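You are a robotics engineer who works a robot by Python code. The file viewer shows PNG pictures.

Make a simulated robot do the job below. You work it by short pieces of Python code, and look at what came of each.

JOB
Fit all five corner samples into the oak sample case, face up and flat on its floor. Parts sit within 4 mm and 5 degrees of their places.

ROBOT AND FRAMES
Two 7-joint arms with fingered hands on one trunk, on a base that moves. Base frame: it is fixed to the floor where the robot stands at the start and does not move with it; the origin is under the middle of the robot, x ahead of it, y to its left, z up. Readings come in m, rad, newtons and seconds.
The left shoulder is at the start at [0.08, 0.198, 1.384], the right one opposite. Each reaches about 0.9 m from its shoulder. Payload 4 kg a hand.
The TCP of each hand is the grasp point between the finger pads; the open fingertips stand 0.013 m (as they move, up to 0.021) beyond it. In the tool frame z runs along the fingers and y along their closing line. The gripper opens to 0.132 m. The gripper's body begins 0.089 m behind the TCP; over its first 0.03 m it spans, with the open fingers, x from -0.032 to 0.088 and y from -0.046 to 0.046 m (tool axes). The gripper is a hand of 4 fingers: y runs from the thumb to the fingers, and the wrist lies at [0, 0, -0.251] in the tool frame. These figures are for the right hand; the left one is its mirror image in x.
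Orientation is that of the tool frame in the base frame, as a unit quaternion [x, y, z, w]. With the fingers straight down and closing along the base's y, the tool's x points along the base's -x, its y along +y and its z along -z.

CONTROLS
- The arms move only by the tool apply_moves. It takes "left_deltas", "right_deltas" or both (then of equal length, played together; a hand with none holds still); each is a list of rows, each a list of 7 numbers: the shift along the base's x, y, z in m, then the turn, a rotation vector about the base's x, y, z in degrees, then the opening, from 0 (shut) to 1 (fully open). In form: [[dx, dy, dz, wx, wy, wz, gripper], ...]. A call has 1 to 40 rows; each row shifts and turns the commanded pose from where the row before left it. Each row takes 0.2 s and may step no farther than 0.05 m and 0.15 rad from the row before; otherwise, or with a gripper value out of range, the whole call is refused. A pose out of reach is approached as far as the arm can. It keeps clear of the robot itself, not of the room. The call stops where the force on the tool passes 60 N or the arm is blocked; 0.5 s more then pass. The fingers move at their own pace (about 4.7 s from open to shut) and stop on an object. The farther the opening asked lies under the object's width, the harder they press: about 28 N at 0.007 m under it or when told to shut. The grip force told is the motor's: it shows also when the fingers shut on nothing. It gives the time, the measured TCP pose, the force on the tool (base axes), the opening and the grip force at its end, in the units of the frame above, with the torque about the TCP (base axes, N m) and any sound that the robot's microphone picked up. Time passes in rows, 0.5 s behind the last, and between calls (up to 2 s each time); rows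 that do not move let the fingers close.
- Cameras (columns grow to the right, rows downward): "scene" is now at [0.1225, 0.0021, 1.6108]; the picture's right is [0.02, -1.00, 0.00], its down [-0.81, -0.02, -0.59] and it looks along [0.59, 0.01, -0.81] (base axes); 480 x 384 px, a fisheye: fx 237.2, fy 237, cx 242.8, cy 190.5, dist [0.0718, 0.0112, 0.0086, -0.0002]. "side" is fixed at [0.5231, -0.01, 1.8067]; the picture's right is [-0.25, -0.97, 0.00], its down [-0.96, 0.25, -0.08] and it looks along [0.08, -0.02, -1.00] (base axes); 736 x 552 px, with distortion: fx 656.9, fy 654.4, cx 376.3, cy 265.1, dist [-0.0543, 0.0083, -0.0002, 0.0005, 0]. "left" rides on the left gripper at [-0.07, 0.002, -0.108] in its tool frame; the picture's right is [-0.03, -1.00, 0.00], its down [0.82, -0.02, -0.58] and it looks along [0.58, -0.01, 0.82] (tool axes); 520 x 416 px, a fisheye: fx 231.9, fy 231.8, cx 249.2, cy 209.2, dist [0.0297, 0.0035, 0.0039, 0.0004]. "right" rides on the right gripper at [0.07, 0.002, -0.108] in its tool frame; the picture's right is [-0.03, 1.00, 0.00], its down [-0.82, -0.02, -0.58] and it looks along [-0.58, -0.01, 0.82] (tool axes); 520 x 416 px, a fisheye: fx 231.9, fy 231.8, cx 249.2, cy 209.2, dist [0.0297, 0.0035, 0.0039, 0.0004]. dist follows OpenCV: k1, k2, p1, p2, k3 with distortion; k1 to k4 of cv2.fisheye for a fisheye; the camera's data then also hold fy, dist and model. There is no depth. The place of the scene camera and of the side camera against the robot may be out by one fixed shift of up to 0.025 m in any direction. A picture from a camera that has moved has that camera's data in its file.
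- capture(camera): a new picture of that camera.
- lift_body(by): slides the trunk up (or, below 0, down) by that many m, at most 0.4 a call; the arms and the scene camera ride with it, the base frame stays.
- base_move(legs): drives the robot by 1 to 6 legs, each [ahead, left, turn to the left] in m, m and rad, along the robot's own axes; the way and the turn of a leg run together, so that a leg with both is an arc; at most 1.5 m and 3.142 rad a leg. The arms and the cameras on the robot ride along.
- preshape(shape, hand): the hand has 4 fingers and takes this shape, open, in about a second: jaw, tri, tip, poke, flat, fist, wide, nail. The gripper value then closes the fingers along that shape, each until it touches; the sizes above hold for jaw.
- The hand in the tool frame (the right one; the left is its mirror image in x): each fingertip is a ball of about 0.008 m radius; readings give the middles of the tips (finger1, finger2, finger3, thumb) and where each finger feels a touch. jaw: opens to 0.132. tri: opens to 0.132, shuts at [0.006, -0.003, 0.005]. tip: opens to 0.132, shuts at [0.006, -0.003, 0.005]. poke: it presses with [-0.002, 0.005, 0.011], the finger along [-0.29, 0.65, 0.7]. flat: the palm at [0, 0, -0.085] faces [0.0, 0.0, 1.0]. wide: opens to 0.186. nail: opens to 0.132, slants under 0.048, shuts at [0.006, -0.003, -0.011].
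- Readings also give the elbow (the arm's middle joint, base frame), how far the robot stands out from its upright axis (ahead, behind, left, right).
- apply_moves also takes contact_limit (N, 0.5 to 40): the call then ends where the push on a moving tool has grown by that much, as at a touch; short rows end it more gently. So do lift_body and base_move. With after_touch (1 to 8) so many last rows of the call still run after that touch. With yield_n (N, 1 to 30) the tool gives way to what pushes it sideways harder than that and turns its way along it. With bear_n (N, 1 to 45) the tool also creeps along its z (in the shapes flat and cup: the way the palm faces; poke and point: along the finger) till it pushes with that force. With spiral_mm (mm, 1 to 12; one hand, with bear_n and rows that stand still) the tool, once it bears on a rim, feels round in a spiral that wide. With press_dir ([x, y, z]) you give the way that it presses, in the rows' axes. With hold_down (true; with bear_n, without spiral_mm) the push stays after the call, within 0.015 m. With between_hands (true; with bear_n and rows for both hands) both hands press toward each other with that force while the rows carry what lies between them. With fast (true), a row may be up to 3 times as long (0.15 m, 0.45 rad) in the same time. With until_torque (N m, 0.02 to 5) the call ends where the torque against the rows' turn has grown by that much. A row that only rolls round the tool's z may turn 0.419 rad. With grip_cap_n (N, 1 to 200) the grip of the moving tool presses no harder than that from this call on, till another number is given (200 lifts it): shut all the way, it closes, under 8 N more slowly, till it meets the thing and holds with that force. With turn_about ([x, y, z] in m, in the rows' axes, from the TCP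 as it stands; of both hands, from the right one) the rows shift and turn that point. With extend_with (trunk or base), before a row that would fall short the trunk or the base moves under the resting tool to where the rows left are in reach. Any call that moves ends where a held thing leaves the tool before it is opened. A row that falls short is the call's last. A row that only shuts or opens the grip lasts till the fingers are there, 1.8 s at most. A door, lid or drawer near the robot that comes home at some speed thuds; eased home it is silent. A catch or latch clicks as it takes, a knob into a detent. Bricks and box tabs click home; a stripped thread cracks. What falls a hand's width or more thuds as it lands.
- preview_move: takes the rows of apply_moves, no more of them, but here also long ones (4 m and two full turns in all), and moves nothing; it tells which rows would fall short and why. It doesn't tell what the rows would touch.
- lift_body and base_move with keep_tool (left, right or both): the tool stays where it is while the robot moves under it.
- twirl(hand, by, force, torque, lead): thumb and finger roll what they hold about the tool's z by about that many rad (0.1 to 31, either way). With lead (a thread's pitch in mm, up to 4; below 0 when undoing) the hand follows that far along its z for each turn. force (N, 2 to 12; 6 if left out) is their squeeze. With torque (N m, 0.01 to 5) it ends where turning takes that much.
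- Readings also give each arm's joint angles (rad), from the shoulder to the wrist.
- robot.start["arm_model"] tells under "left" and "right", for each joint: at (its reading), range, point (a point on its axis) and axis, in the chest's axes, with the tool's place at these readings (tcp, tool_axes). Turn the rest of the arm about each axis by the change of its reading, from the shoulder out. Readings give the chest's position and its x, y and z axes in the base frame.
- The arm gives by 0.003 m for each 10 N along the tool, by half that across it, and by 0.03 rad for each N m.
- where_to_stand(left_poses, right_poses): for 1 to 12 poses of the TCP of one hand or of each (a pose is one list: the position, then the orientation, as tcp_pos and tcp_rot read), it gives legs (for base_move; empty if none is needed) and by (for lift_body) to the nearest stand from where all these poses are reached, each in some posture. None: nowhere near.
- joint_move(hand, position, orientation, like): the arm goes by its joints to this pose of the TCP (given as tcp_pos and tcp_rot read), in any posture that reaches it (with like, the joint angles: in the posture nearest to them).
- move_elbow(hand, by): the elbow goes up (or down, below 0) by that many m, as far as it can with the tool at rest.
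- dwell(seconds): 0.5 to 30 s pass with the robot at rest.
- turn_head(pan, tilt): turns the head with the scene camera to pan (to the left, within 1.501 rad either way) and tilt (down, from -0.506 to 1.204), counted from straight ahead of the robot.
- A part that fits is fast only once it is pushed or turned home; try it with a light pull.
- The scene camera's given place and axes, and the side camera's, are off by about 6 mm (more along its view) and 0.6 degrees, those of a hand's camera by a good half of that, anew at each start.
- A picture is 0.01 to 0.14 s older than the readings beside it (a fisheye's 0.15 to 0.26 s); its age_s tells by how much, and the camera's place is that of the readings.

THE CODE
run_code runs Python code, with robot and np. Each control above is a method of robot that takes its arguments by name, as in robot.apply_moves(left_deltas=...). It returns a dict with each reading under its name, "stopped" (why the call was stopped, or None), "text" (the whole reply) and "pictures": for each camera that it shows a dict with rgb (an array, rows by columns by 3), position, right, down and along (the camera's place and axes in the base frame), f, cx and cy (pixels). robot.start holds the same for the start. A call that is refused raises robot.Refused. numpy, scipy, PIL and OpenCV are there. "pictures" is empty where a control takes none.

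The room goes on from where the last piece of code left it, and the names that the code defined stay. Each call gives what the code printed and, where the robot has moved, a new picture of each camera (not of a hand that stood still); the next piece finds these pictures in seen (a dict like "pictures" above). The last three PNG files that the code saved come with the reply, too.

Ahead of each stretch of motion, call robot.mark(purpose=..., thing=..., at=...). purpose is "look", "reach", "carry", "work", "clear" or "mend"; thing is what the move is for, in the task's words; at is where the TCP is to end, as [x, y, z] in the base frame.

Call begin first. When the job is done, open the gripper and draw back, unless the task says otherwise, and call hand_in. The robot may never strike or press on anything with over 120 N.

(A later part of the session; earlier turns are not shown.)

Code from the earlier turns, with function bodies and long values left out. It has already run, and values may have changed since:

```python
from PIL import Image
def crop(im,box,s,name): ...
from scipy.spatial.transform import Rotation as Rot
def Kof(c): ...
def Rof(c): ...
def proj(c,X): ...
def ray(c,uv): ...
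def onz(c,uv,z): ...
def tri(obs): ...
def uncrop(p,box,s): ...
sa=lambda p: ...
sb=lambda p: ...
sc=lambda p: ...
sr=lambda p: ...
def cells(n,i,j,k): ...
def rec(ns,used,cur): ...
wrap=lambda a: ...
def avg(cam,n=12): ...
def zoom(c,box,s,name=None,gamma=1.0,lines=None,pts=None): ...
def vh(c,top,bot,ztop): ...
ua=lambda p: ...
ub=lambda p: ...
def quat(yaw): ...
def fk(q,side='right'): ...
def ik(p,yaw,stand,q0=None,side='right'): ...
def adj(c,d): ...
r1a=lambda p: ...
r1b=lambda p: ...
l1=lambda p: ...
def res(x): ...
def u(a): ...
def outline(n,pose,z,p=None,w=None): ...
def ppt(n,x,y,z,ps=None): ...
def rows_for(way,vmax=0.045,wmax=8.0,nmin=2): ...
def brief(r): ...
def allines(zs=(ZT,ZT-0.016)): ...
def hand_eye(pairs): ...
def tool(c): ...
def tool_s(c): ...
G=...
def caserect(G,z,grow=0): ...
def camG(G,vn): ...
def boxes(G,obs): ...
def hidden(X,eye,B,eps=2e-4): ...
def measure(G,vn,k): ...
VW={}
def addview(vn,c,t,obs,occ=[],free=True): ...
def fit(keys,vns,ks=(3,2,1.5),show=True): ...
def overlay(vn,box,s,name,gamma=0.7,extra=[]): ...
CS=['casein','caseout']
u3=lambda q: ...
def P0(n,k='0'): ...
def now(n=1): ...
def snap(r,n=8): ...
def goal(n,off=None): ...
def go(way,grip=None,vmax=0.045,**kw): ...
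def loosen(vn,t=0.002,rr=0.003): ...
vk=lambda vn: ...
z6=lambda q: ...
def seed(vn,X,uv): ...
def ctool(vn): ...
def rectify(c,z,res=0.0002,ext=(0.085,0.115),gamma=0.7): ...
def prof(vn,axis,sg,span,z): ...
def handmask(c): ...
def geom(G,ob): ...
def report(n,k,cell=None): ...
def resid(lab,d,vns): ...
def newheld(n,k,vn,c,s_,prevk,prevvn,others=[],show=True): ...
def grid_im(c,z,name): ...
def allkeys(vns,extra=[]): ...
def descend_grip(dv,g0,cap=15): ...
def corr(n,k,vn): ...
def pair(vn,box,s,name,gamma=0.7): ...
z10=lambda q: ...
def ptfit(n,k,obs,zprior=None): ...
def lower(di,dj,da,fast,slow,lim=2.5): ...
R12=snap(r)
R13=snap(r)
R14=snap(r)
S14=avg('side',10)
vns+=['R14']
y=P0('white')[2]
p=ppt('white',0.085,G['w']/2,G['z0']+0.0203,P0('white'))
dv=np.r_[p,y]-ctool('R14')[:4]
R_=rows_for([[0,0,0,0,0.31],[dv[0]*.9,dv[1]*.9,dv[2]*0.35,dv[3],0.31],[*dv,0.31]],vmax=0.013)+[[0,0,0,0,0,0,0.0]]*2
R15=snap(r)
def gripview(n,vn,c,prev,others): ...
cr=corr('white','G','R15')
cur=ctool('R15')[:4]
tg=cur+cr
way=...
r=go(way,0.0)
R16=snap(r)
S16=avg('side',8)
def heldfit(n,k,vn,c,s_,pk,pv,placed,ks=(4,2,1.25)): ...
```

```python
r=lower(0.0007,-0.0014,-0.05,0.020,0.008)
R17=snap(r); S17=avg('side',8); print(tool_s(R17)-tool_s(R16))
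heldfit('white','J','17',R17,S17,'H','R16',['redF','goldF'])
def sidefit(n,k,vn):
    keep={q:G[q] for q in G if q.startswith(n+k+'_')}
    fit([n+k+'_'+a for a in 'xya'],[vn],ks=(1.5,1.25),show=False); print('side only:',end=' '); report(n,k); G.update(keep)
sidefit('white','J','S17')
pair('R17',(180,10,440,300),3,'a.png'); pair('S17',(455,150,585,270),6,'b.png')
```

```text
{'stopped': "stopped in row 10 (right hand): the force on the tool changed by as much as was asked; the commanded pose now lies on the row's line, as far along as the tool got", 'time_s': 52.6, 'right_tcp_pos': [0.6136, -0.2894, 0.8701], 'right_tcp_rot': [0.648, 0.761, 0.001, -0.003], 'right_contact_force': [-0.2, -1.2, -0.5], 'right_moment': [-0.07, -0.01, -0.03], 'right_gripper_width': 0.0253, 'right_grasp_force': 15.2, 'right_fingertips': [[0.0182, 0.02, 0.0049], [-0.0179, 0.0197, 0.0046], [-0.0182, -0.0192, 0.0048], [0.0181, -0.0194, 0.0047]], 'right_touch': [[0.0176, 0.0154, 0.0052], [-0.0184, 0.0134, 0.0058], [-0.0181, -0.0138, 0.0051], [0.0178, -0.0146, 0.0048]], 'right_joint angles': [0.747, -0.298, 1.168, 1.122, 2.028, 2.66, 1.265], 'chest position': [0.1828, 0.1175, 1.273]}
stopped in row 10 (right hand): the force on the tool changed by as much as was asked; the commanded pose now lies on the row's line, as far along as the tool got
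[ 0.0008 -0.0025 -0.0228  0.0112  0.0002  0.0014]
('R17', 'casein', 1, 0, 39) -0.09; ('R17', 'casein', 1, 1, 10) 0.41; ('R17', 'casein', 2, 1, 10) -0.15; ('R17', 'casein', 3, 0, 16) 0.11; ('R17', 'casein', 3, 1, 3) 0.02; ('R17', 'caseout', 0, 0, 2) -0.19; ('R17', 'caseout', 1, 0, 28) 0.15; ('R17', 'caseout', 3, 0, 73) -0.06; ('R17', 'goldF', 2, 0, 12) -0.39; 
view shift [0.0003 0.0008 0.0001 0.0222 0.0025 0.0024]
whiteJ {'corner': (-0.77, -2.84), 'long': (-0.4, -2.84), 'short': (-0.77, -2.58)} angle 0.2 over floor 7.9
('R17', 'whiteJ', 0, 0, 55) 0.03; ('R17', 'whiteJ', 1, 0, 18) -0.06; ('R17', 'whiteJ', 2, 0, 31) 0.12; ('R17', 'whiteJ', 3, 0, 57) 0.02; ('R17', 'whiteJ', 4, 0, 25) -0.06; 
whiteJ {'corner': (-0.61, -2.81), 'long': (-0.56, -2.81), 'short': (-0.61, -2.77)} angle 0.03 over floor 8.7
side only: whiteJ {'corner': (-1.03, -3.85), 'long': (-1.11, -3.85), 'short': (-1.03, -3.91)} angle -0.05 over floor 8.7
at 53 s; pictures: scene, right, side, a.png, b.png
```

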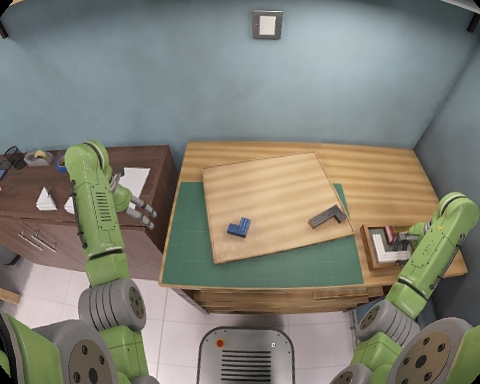

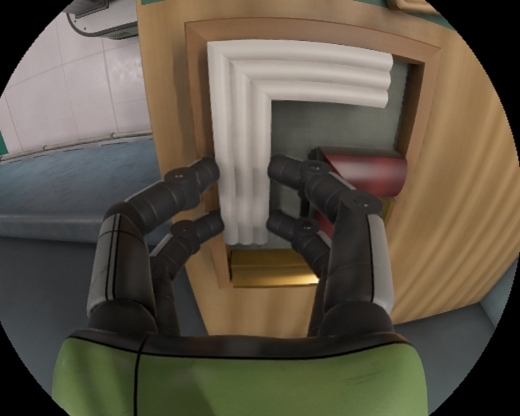

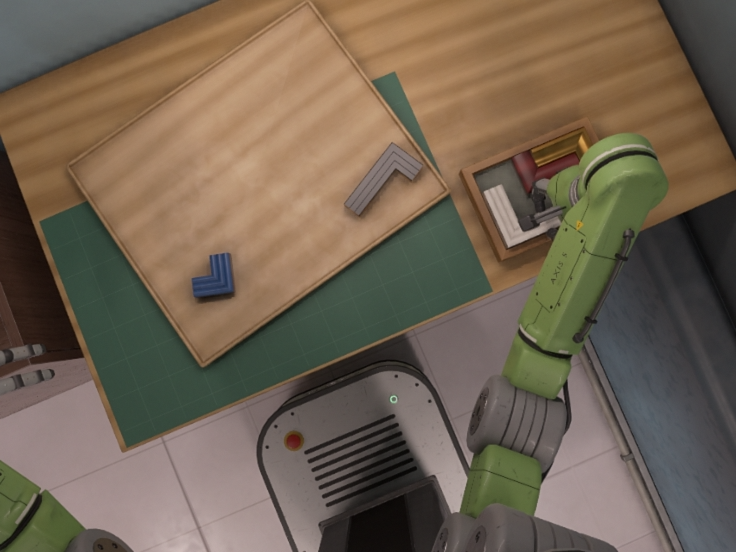

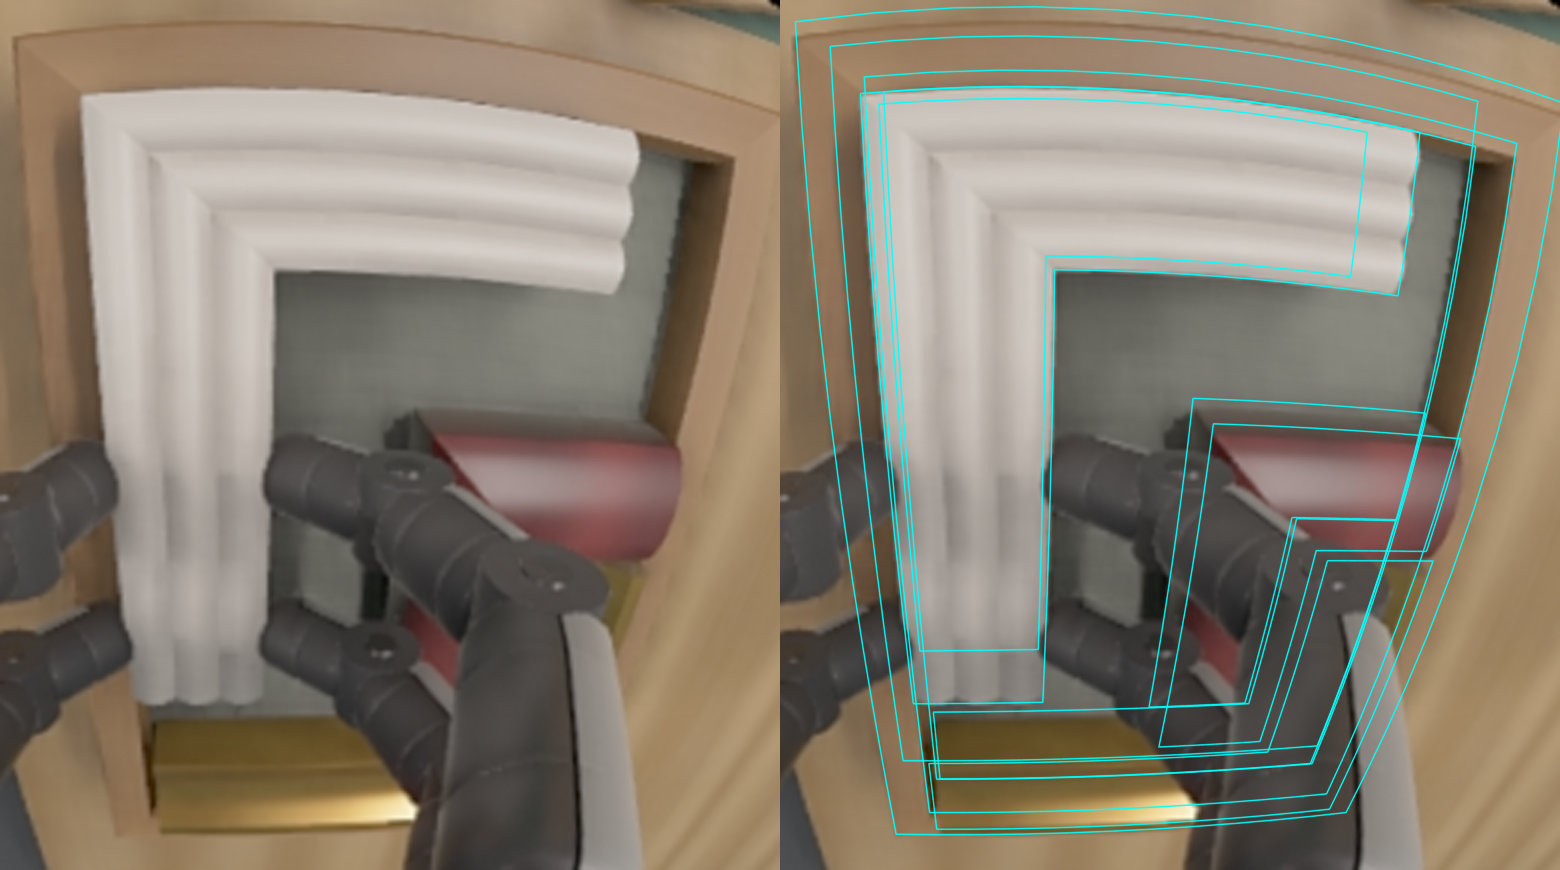

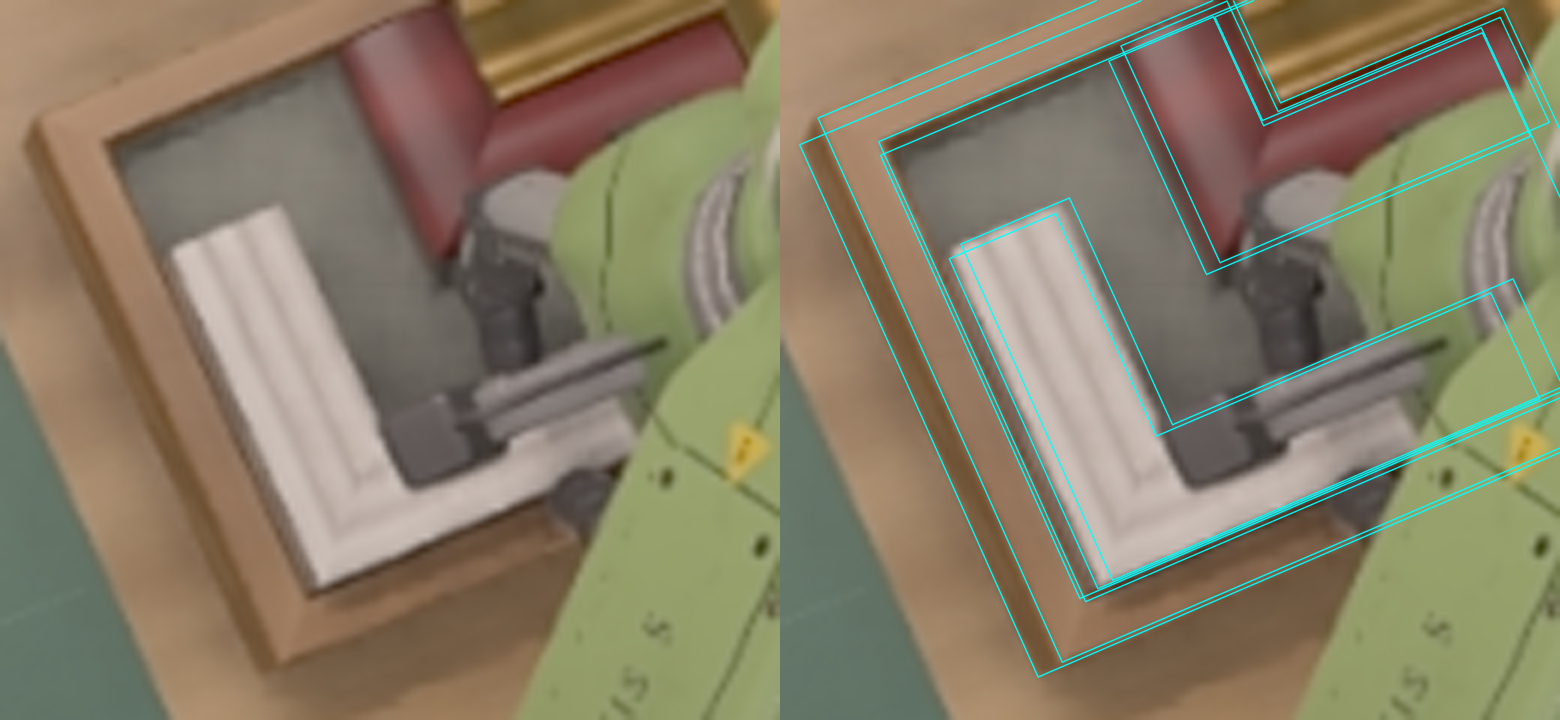

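```python
def heldfit(n,k,vn,c,s_,pk,pv,placed,free=True):
    newheld(n,k,vn,c,s_,pk,pv); R='R'+vn; VW['S'+vn]['occ']=placed
    t0,R0_=tool(adj(VW[pv]['c'],np.array([G[q] for q in vk(pv)]))); ps=P0(n,pk); loc=R0_.T@(np.array([ps[0],ps[1],G.get(n+pk+'_z',G['z0'])])-t0); da=ps[2]-ctool(pv)[3]
    def ride():
        t,Rm=tool(adj(c,np.array([G[q] for q in vk(R)]))); X=t+Rm@loc; G[n+k+'_x'],G[n+k+'_y'],G[n+k+'_z']=X; G[n+k+'_a']=ctool(R)[3]+da
    VW[R]['obs']=CS+placed; VW[R]['occ']=[n+k]; best=(-1,)
    for dx in(-0.003,0,0.003):
        for dy in(-0.003,0,0.003):
            G.update(zip(vk(R),np.r_[Rof(c)@[dx,dy,0],0,0,0])); ride()
            for k_ in(3,2,1.25): lab,d=fit(vk(R),[R],ks=(k_,),show=False); ride()
            sc_=np.exp(-(d/0.5)**2).sum()
            if sc_>best[0]: best=(sc_,[G[q] for q in vk(R)],lab,d)
    G.update(zip(vk(R),best[1])); ride(); resid(best[2],best[3],[R]); print('score',round(best[0]),'view shift',ctool(R)-tool_s(c)); report(n,k)
    VW[R]['obs']=[n+k]; VW[R]['occ']=CS+placed
    if free: lab,d=fit([n+k+'_'+a for a in 'xyaz'],[R],ks=(2,1.25),show=False); resid(lab,d,[R]); report(n,k)
heldfit('white','J','17',R17,S17,'H','R16',['redF','goldF']); sidefit('white','J','S17')
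pair('R17',(180,10,440,300),3,'a.png')
```

```text
('R17', 'casein', 1, 0, 38) -0.08; ('R17', 'casein', 1, 1, 7) 0.5; ('R17', 'casein', 2, 0, 20) 0.9; ('R17', 'casein', 3, 0, 18) 0.04; ('R17', 'casein', 3, 1, 4) -0.04; ('R17', 'caseout', 1, 0, 26) 0.2; ('R17', 'caseout', 2, 0, 106) -0.05; ('R17', 'caseout', 3, 0, 71) 0.0; ('R17', 'redF', 5, 0, 31) 0.11; ('R17', 'redF', 5, 1, 38) -0.11; ('R17', 'goldF', 2, 0, 4) -0.7; ('R17', 'goldF', 2, 1, 22) -0.24; 
score 280 view shift [-0.      0.0031  0.0001 -0.0209  0.0014  0.0026]
whiteJ {'corner': (-0.74, -0.46), 'long': (-0.45, -0.46), 'short': (-0.74, -0.25)} angle 0.16 over floor 8.0
('R17', 'whiteJ', 0, 0, 55) 0.03; ('R17', 'whiteJ', 1, 0, 18) -0.05; ('R17', 'whiteJ', 2, 0, 31) 0.12; ('R17', 'whiteJ', 3, 0, 57) 0.02; ('R17', 'whiteJ', 4, 0, 23) -0.09; 
whiteJ {'corner': (-0.56, -0.43), 'long': (-0.58, -0.43), 'short': (-0.56, -0.45)} angle -0.01 over floor 8.8
side only: whiteJ {'corner': (-0.99, 0.24), 'long': (-1.07, 0.24), 'short': (-0.99, 0.18)} angle -0.04 over floor 8.8
at 53 s; pictures: a.png
```

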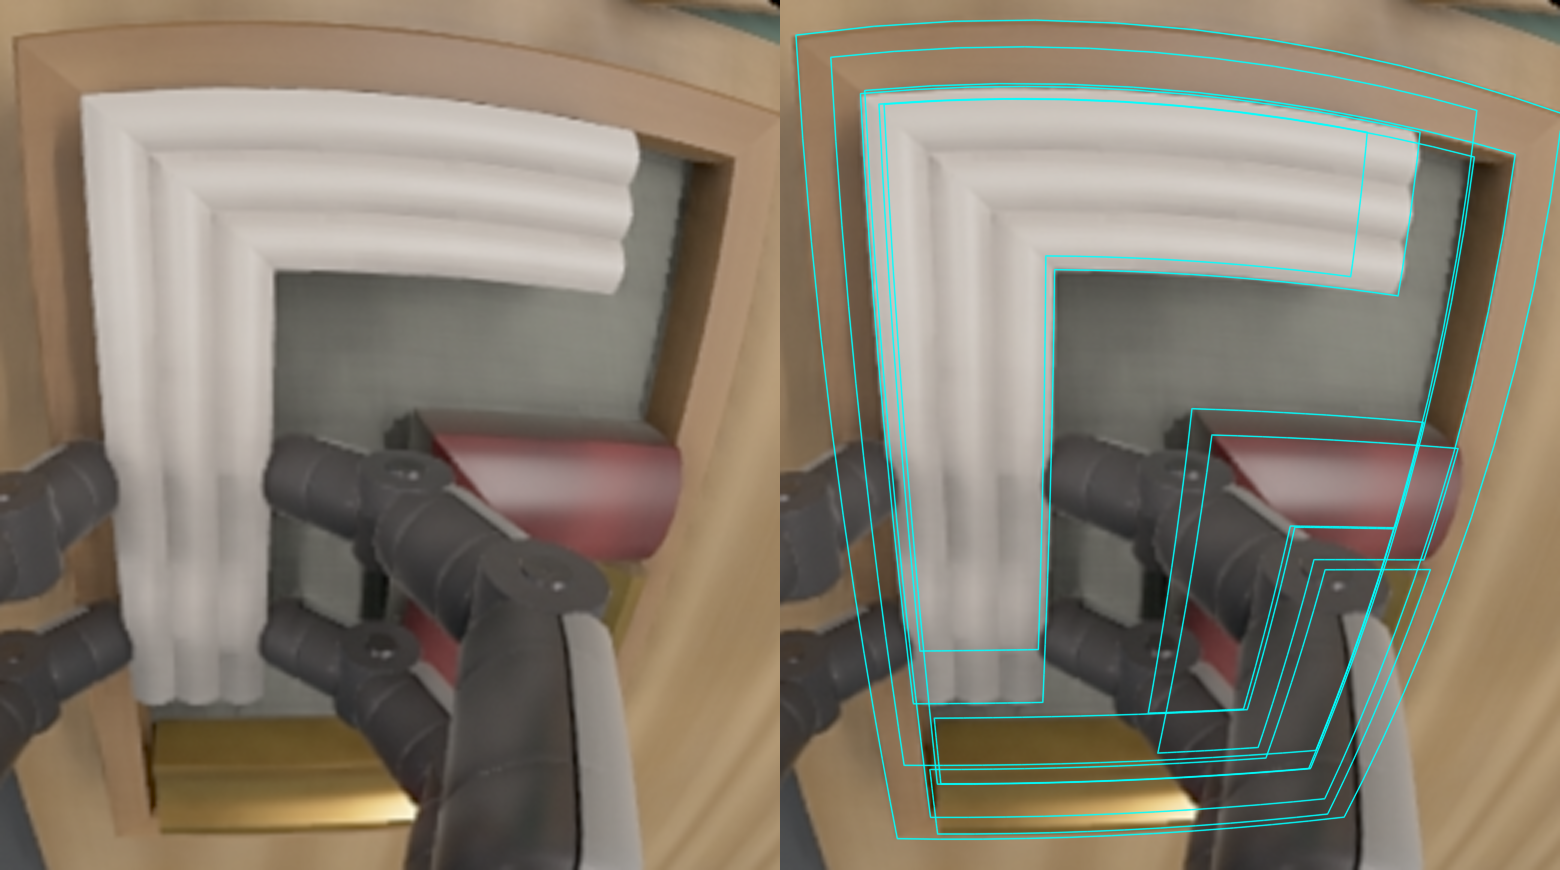

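```python
dd=0.0007*u(G['ca']+90)
r=robot.apply_moves(right_deltas=[[float(dd[0]),float(dd[1]),-0.001,0,0,0,0]]+[[0,0,-0.001,0,0,0,0]]*2,contact_limit=4); brief(r)
robot.mark(purpose="clear",thing="white corner sample",at=(tool_s(R17)[:3]+[0,0,0.04]).tolist())
r=robot.apply_moves(right_deltas=[[0,0,0,0,0,0,0.28]]); brief(r)
R18=snap(r); S18=avg('side',8); print(tool_s(R18)-tool_s(R17))
def finalfit(n,vn,c,s_,pv,placed):
    R='R'+vn; G[n+'F_x'],G[n+'F_y'],G[n+'F_a']=goal(n); G[n+'F_z']=G['zf']
    addview(R,c,'right',CS+placed,[n+'F']); loosen(R,0.002); s_['hand']=c; s_['kind']='side'; addview('S'+vn,s_,'side',CS+[n+'F'],placed); best=(-1,)
    for dx in(-0.003,0,0.003):
        for dy in(-0.003,0,0.003):
            G.update(zip(vk(R),np.r_[Rof(c)@[dx,dy,0],0,0,0])); lab,d=fit(vk(R),[R],ks=(3,2,1.25),show=False); sc_=np.exp(-(d/0.5)**2).sum()
            if sc_>best[0]: best=(sc_,[G[q] for q in vk(R)])
    G.update(zip(vk(R),best[1])); VW[R]['obs']=[n+'F']; VW[R]['occ']=CS+placed
    lab,d=fit([n+'F_'+a for a in 'xyaz'],[R],ks=(3,2,1.25),show=False); resid(lab,d,[R]); report(n,'F'); del G[n+'F_z']
    VW[R]['obs']=CS+placed+[n+'F']; VW[R]['occ']=[]; sidefit(n,'F','S'+vn)
finalfit('white','18',R18,S18,'R17',['redF','goldF'])
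pair('R18',(180,10,440,300),3,'a.png')
```

```text
{'stopped': None, 'time_s': 53.5, 'right_tcp_pos': [0.6133, -0.2888, 0.8689], 'right_tcp_rot': [0.648, 0.761, 0.001, -0.003], 'right_contact_force': [0.3, -1.3, -0.3], 'right_moment': [0.0, 0.0, 0.0], 'right_gripper_width': 0.0253, 'right_grasp_force': 14.8, 'right_fingertips': [[0.0182, 0.02, 0.0049], [-0.0179, 0.0197, 0.0046], [-0.0182, -0.0192, 0.0048], [0.0181, -0.0194, 0.0047]], 'right_touch': [[0.0179, 0.0146, 0.0051], [-0.0183, 0.0137, 0.0055], [-0.0173, -0.014, 0.0056], [0.0179, -0.014, 0.0052]], 'right_joint angles': [0.745, -0.304, 1.164, 1.117, 2.063, 2.621, 1.299], 'chest position': [0.1807, 0.1158, 1.2753]}
head pan, tilt: [0.024, 0.944]
{'stopped': None, 'time_s': 54.7, 'left_mean force': [-0.41, 0.06, 0.02], 'right_tcp_pos': [0.6131, -0.2884, 0.869], 'right_tcp_rot': [0.648, 0.761, 0.001, -0.003], 'right_contact_force': [-0.5, 0.5, 0.1], 'right_mean force': [0.52, -0.6, 0.01], 'right_moment': [0.0, -0.01, -0.01], 'right_gripper_width': 0.0367, 'right_grasp_force': 0.0, 'right_fingertips': [[0.0184, 0.026, 0.0044], [-0.0178, 0.0251, 0.0051], [-0.0187, -0.0246, 0.0051], [0.0186, -0.0251, 0.0055]], 'right_joint angles': [0.745, -0.305, 1.166, 1.117, 2.061, 2.621, 1.299], 'chest position': [0.1807, 0.1161, 1.2753]}
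head pan, tilt: [0.024, 0.944]
[ 0.0002  0.0023 -0.0031  0.022  -0.0005 -0.0004]
('R18', 'whiteF', 0, 0, 2) 0.08; ('R18', 'whiteF', 1, 0, 17) 0.26; ('R18', 'whiteF', 2, 0, 68) 0.06; ('R18', 'whiteF', 3, 0, 55) 0.03; ('R18', 'whiteF', 4, 0, 25) -0.52; ('R18', 'whiteF', 5, 0, 89) 0.01; 
whiteF {'corner': (-0.65, -0.91), 'long': (-0.52, -0.91), 'short': (-0.65, -0.81)} angle 0.07 over floor 1.0
side only: whiteF {'corner': (-0.85, 0.0), 'long': (-0.71, 0.0), 'short': (-0.85, 0.1)} angle 0.08 over floor 0.0
at 55 s; pictures: scene, right, side, a.png
```

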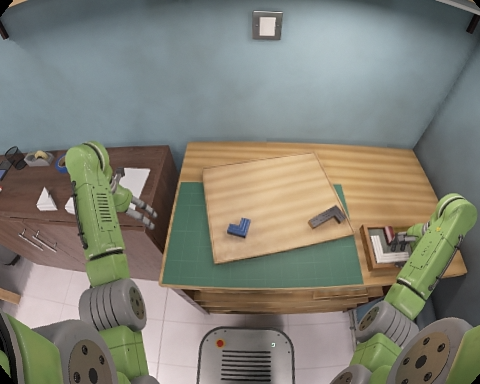

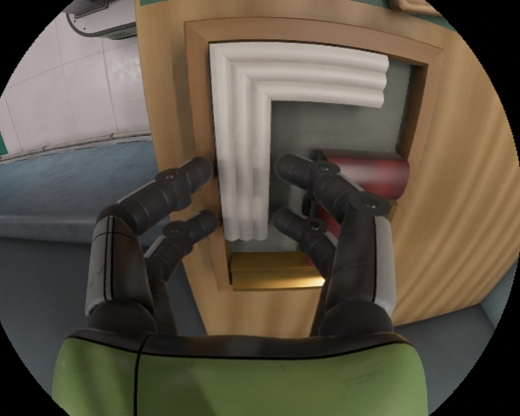

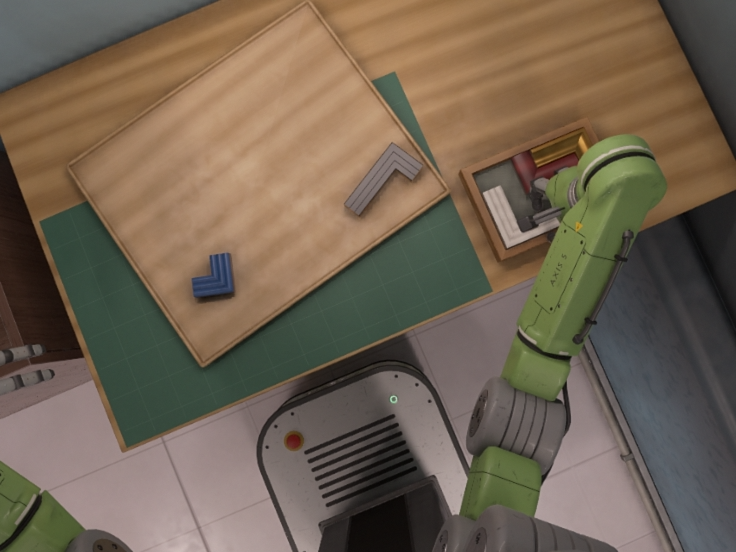

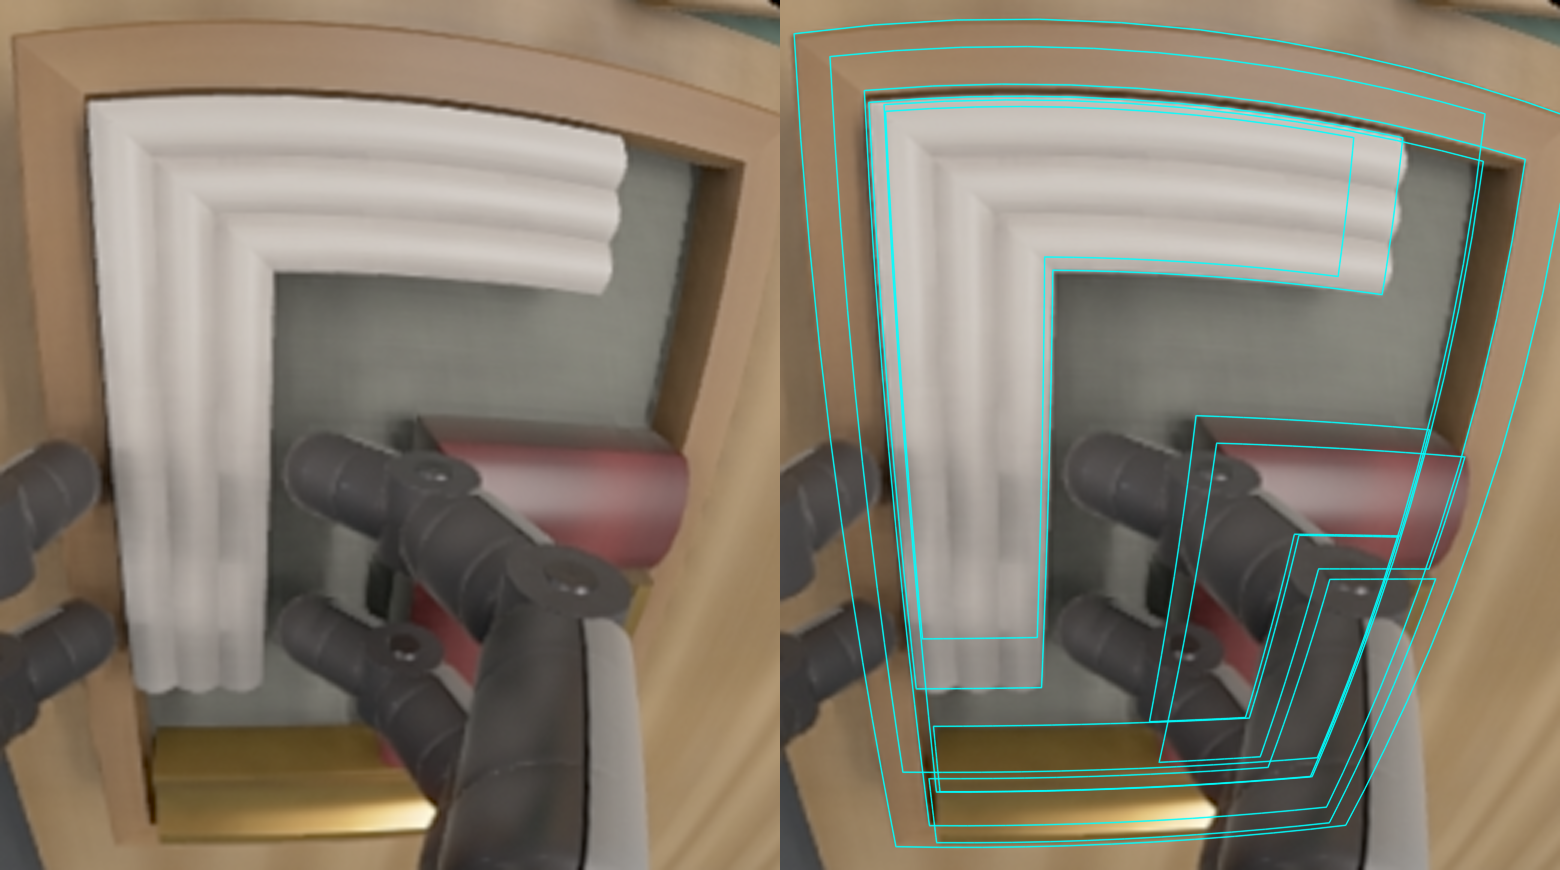

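```python
cur=ctool('R18')
y=P0('blue')[2]; Rt=Rot.from_quat(quat(y)).as_matrix()
p=ppt('blue',0.0175,(G['p']+G['w'])/2,G['z0']+0.0203,P0('blue'))-Rt@[0.008,-0.002,0]
robot.mark(purpose="reach",thing="blue corner sample",at=p.tolist())
way=[[*cur[:4],0.28],[cur[0],cur[1],0.902,cur[3],0.28],[0.64,-0.04,0.915,(cur[3]+y)/2,0.7],[p[0],p[1],p[2]+0.04,y,0.8]]
r=go(way)
r=robot.preshape(shape='tip',hand='right'); brief(r)
R19=snap(r); S19=avg('side',10); print(tool_s(R19))
addview('S19',S19,'side',CS+['redF','goldF','whiteF']); grid_im(camG(G,'S19'),G['zf']+0.019,'c.png')
```

```text
18 rows
{'stopped': None, 'time_s': 58.8, 'right_tcp_pos': [0.6557, 0.2283, 0.8881], 'right_tcp_rot': [0.06, 0.998, -0.001, -0.003], 'right_contact_force': [-0.7, 0.7, -0.9], 'right_moment': [-0.04, 0.01, -0.01], 'right_gripper_width': 0.1059, 'right_grasp_force': 0.1, 'right_fingertips': [[0.0176, 0.0607, 0.0066], [-0.0173, 0.0596, 0.0065], [-0.0183, -0.0603, 0.0054], [0.019, -0.0599, 0.005]], 'right_joint angles': [-0.531, 0.087, 0.915, 0.99, 2.033, 2.655, 1.258], 'chest position': [0.1823, 0.1203, 1.2745]}
head pan, tilt: [0.024, 0.944]
{'stopped': None, 'time_s': 59.7, 'right_tcp_pos': [0.6559, 0.2284, 0.8885], 'right_tcp_rot': [0.061, 0.998, 0.0, -0.003], 'right_contact_force': [-0.1, -0.4, 0.6], 'right_moment': [0.02, -0.01, -0.03], 'right_gripper_width': 0.1307, 'right_grasp_force': 0.0, 'right_fingertips': [[0.0183, 0.0734, 0.0044], [-0.0188, 0.0742, 0.0059], [-0.0187, -0.0732, 0.0053], [0.0194, -0.0744, 0.0052]], 'right_joint angles': [-0.531, 0.089, 0.915, 0.991, 2.035, 2.655, 1.26], 'chest position': [0.1821, 0.1202, 1.2745]}
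head pan, tilt: [0.024, 0.944]
[ 0.6549  0.2273  0.8863 -7.0154 -0.0065 -0.0017]
at 60 s; pictures: scene, right, side, c.png
```

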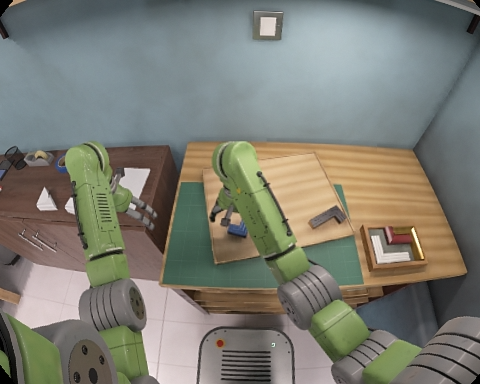

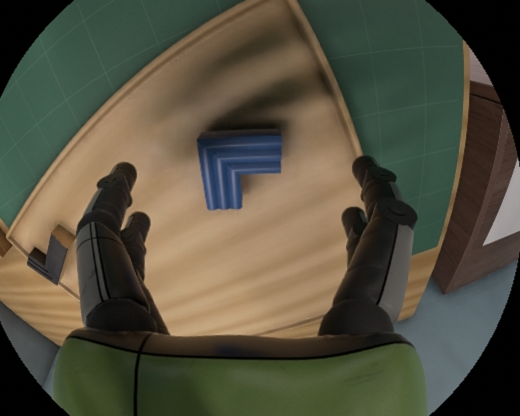

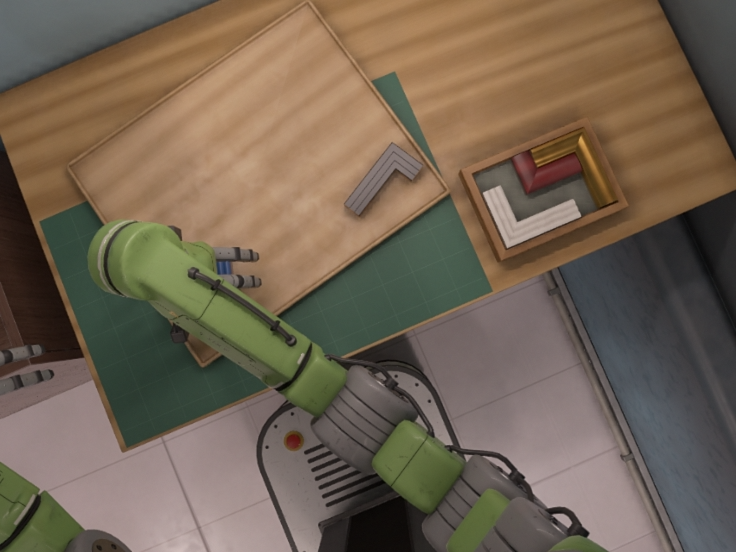

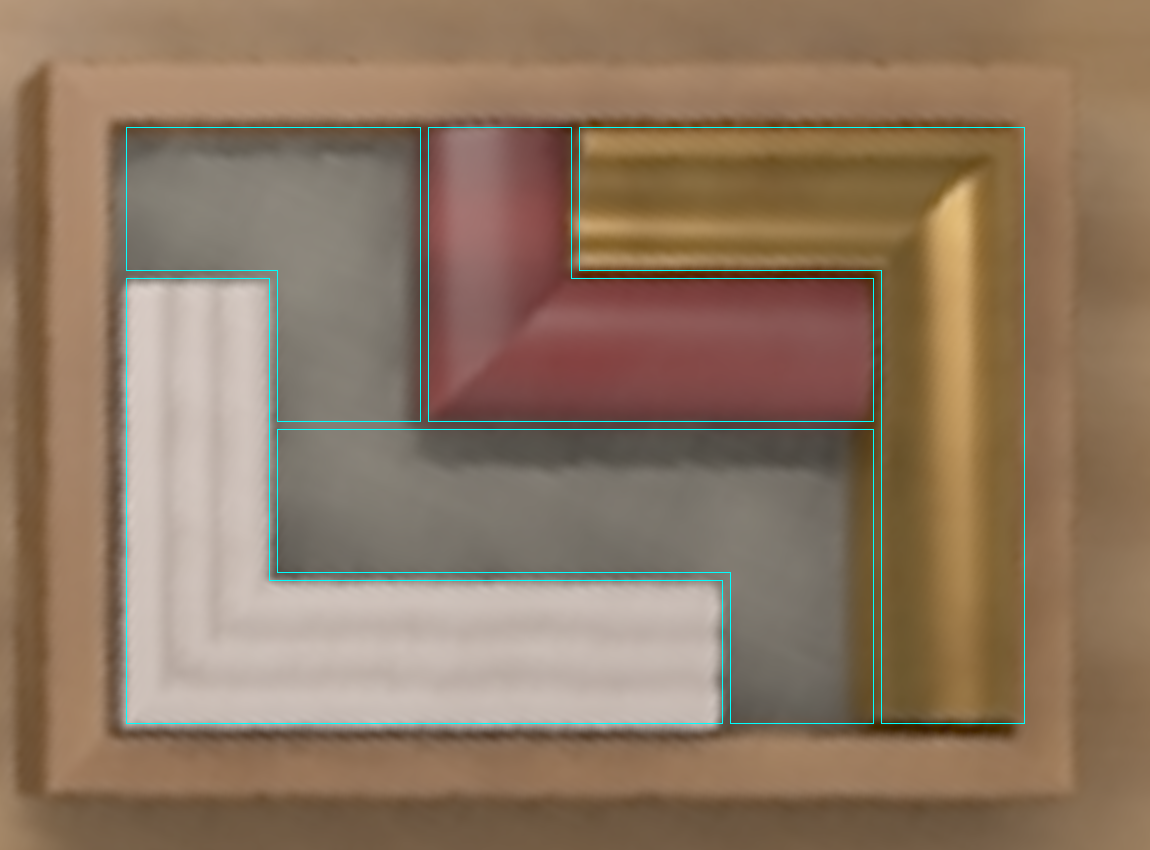

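```python
addview('R19',R19,'right',['blue0','gray0']); loosen('R19',0.0015); fit(vk('R19'),['R19'],ks=(5,3,1.5),show=False); print(ctool('R19')-tool_s(R19))
dv=np.r_[p,y]-ctool('R19')[:4]; print(dv)
r=robot.apply_moves(right_deltas=[[float(dv[0]/8),float(dv[1]/8),-0.0015,0,0,float(dv[3]/8),0.55]]*8); brief(r)
R20=snap(r)
```

```text
[-0.0003 -0.0001  0.0007 -0.3091 -0.0002  0.0006]
[ 0.     -0.0011 -0.0396  0.736 ]
{'stopped': None, 'time_s': 62.4, 'right_tcp_pos': [0.6547, 0.225, 0.8774], 'right_tcp_rot': [0.052, 0.999, -0.001, 0.001], 'right_contact_force': [-0.1, 0.3, -0.1], 'right_moment': [0.0, -0.04, 0.0], 'right_gripper_width': 0.0734, 'right_grasp_force': 0.1, 'right_fingertips': [[0.0176, 0.0443, 0.0053], [-0.0177, 0.0435, 0.0051], [-0.018, -0.0447, 0.0044], [0.0181, -0.0442, 0.0058]], 'right_joint angles': [-0.527, 0.087, 0.869, 1.025, 2.068, 2.608, 1.276], 'chest position': [0.1822, 0.1203, 1.2745]}
head pan, tilt: [0.024, 0.944]
at 62 s; pictures: scene, right, side
```

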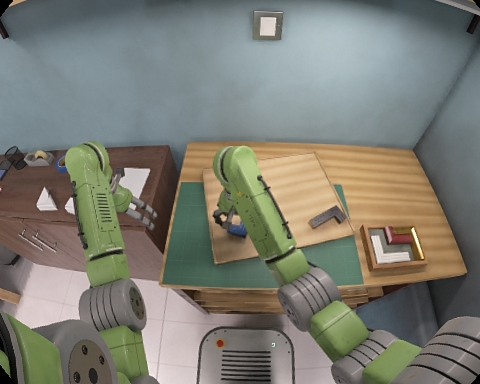

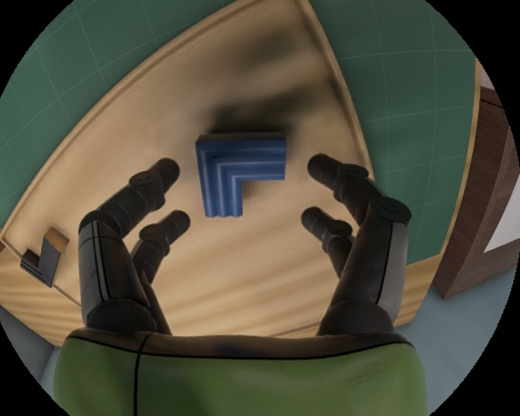

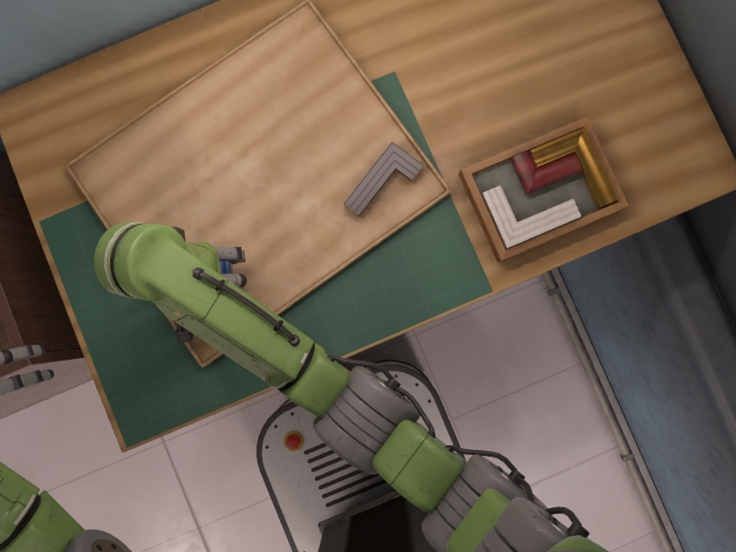

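```python
addview('R20',R20,'right',['blue0','gray0']); loosen('R20',0.0015); fit(vk('R20'),['R20'],ks=(5,3,1.5),show=False); print(ctool('R20')-tool_s(R20))
p=ppt('blue',0.0315,(G['p']+G['w'])/2,G['z0']+0.0222,P0('blue'))
robot.mark(purpose="reach",thing="blue corner sample",at=p.tolist())
dv=np.r_[p,y]-ctool('R20')[:4]; print(dv)
R_=rows_for([[0,0,0,0,0.55],[dv[0]*.95,dv[1]*.95,dv[2]*0.35,dv[3],0.54],[*dv,0.53]],vmax=0.012)+[[0,0,0,0,0,0,0.41]]*2
r=robot.apply_moves(right_deltas=R_,grip_cap_n=12); brief(r)
R21=snap(r); gripview('blue','R21',R21,'R20',['gray0']); print(P0('blue'))
pair('R21',(150,120,350,270),4,'a.png')
```

```text
[-0.0005  0.0006 -0.0002 -0.0668 -0.0013 -0.0003]
[ 0.0052 -0.0026 -0.026  -0.4638]
{'stopped': None, 'time_s': 65.0, 'left_mean force': [-0.17, 0.05, 0.61], 'right_tcp_pos': [0.6608, 0.2242, 0.8495], 'right_tcp_rot': [0.058, 0.998, -0.002, 0.0], 'right_contact_force': [0.0, -0.6, -0.1], 'right_mean force': [-0.26, -0.21, 0.08], 'right_moment': [0.0, -0.02, -0.01], 'right_gripper_width': 0.0522, 'right_grasp_force': 2.0, 'right_fingertips': [[0.0183, 0.0366, 0.005], [-0.0179, 0.0291, 0.004], [-0.0179, -0.0337, 0.0052], [0.0184, -0.0335, 0.0049]], 'right_touch': [[0.0179, 0.0309, 0.0049], None, [-0.0183, -0.0257, 0.0053], [0.0195, -0.0282, 0.0052]], 'right_joint angles': [-0.517, 0.12, 0.75, 1.061, 2.15, 2.505, 1.356], 'chest position': [0.1822, 0.1203, 1.2745]}
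head pan, tilt: [0.024, 0.944]
n 214 median abs 0.14
{'blueG_x': (0.6279, 0.0008), 'blueG_y': (0.193, 0.0009), 'blueG_a': (-3.9807, 0.2972)}
tcp over bottom 0.02129233040752143 [-0.0003 -0.002  -0.0012 -0.1174 -0.0013 -0.0004]
[np.float64(0.6256522914391467), np.float64(0.19770835639107623), np.float64(-6.588492173686878)]
at 65 s; pictures: scene, right, side, a.png
```

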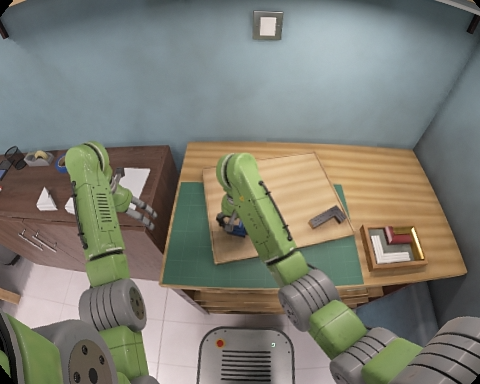

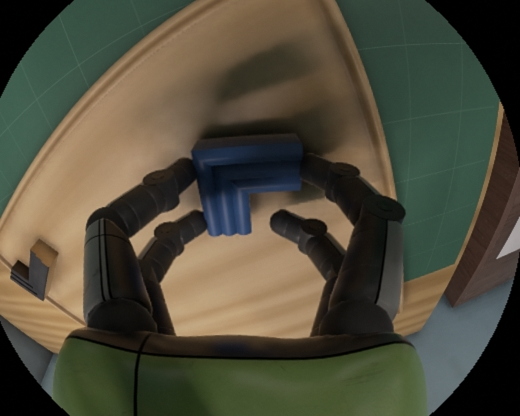

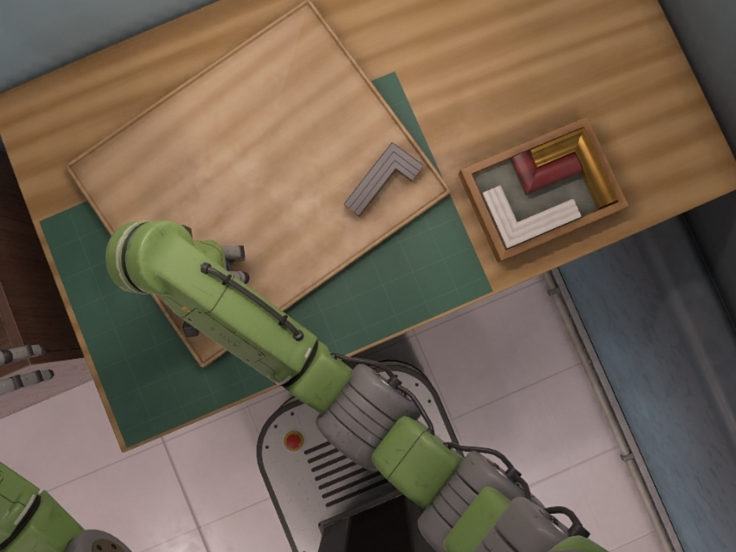

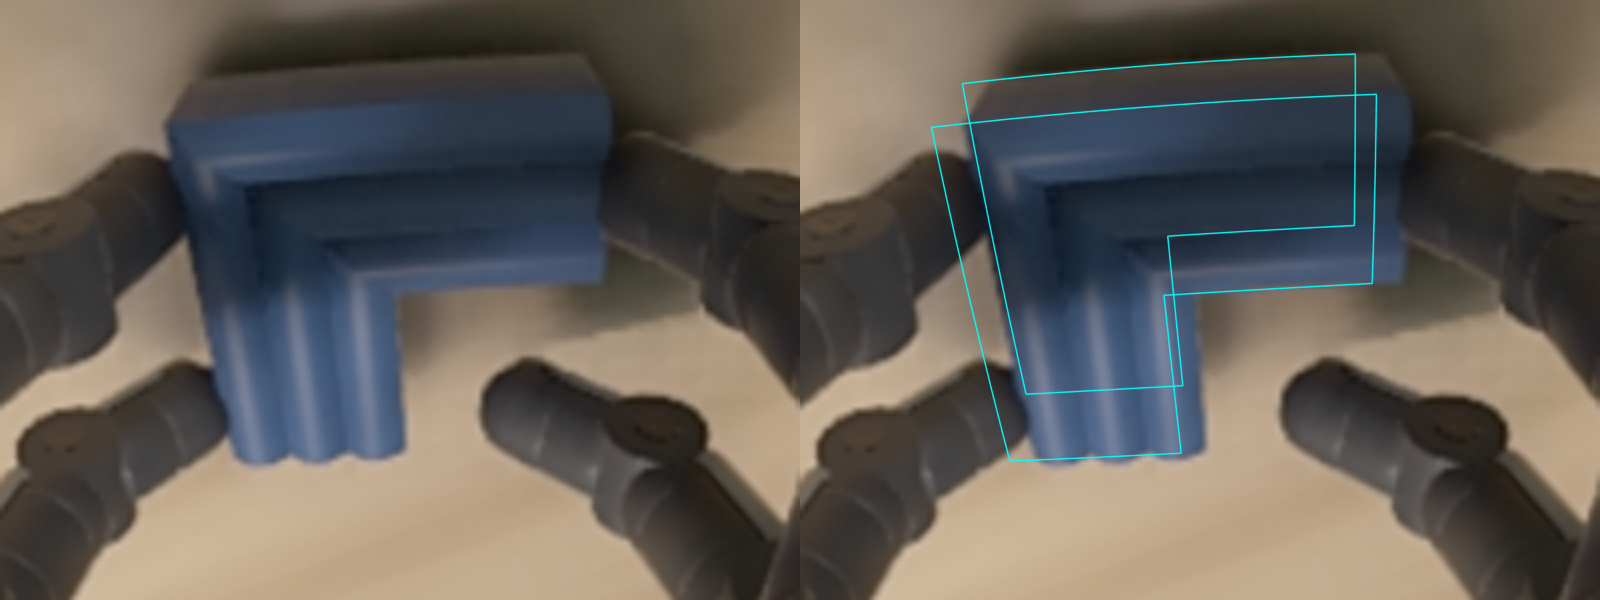

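```python
G['blueG_y']+=0.0045
fit(vk('R21')+['blueG_'+a for a in 'xya'],['R21'],ks=(3,2,1.25)); print('tcp over bottom',ctool('R21')[2]-G['z0'],ctool('R21')-tool_s(R21))
cr=corr('blue','G','R21'); cur=ctool('R21')[:4]; tg=cur+cr; print(cr,tg)
robot.mark(purpose="carry",thing="blue corner sample",at=(tg[:3]+[0,0,0.012]).tolist())
r=robot.apply_moves(right_deltas=[[0,0,0.004,0,0,0,0.41],[0,0,0.006,0,0,0,0.41]]); brief(r)
R22=snap(r)
Image.fromarray(np.hstack([overlay('R21',(150,120,350,270),4,None),zoom(R22,(150,120,350,270),4,None,0.7)])).save('a.png')
```

```text
n 210 median abs 0.123
{'blueG_x': (0.6282, 0.0008), 'blueG_y': (0.1973, 0.0009), 'blueG_a': (-4.0045, 0.2593)}
tcp over bottom 0.021281908548312467 [-0.0002 -0.0021 -0.0012 -0.1149 -0.0011 -0.0004]
[  0.0217  -0.4401   0.0159 102.7597] [ 0.6835 -0.2192  0.8643 96.1956]
{'stopped': None, 'time_s': 65.9, 'right_tcp_pos': [0.6605, 0.2242, 0.8605], 'right_tcp_rot': [0.058, 0.998, -0.002, -0.001], 'right_contact_force': [0.3, -0.1, 0.1], 'right_moment': [-0.04, 0.01, 0.01], 'right_gripper_width': 0.0512, 'right_grasp_force': 3.4, 'right_fingertips': [[0.0183, 0.0366, 0.005], [-0.0182, 0.0261, 0.0035], [-0.0179, -0.032, 0.0055], [0.0184, -0.0335, 0.0049]], 'right_touch': [[0.0181, 0.0306, 0.0052], None, [-0.0172, -0.0264, 0.0055], [0.0196, -0.0282, 0.0052]], 'right_joint angles': [-0.517, 0.113, 0.791, 1.049, 2.117, 2.546, 1.323], 'chest position': [0.1822, 0.1202, 1.2745]}
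head pan, tilt: [0.024, 0.944]
at 66 s; pictures: scene, right, side, a.png
```

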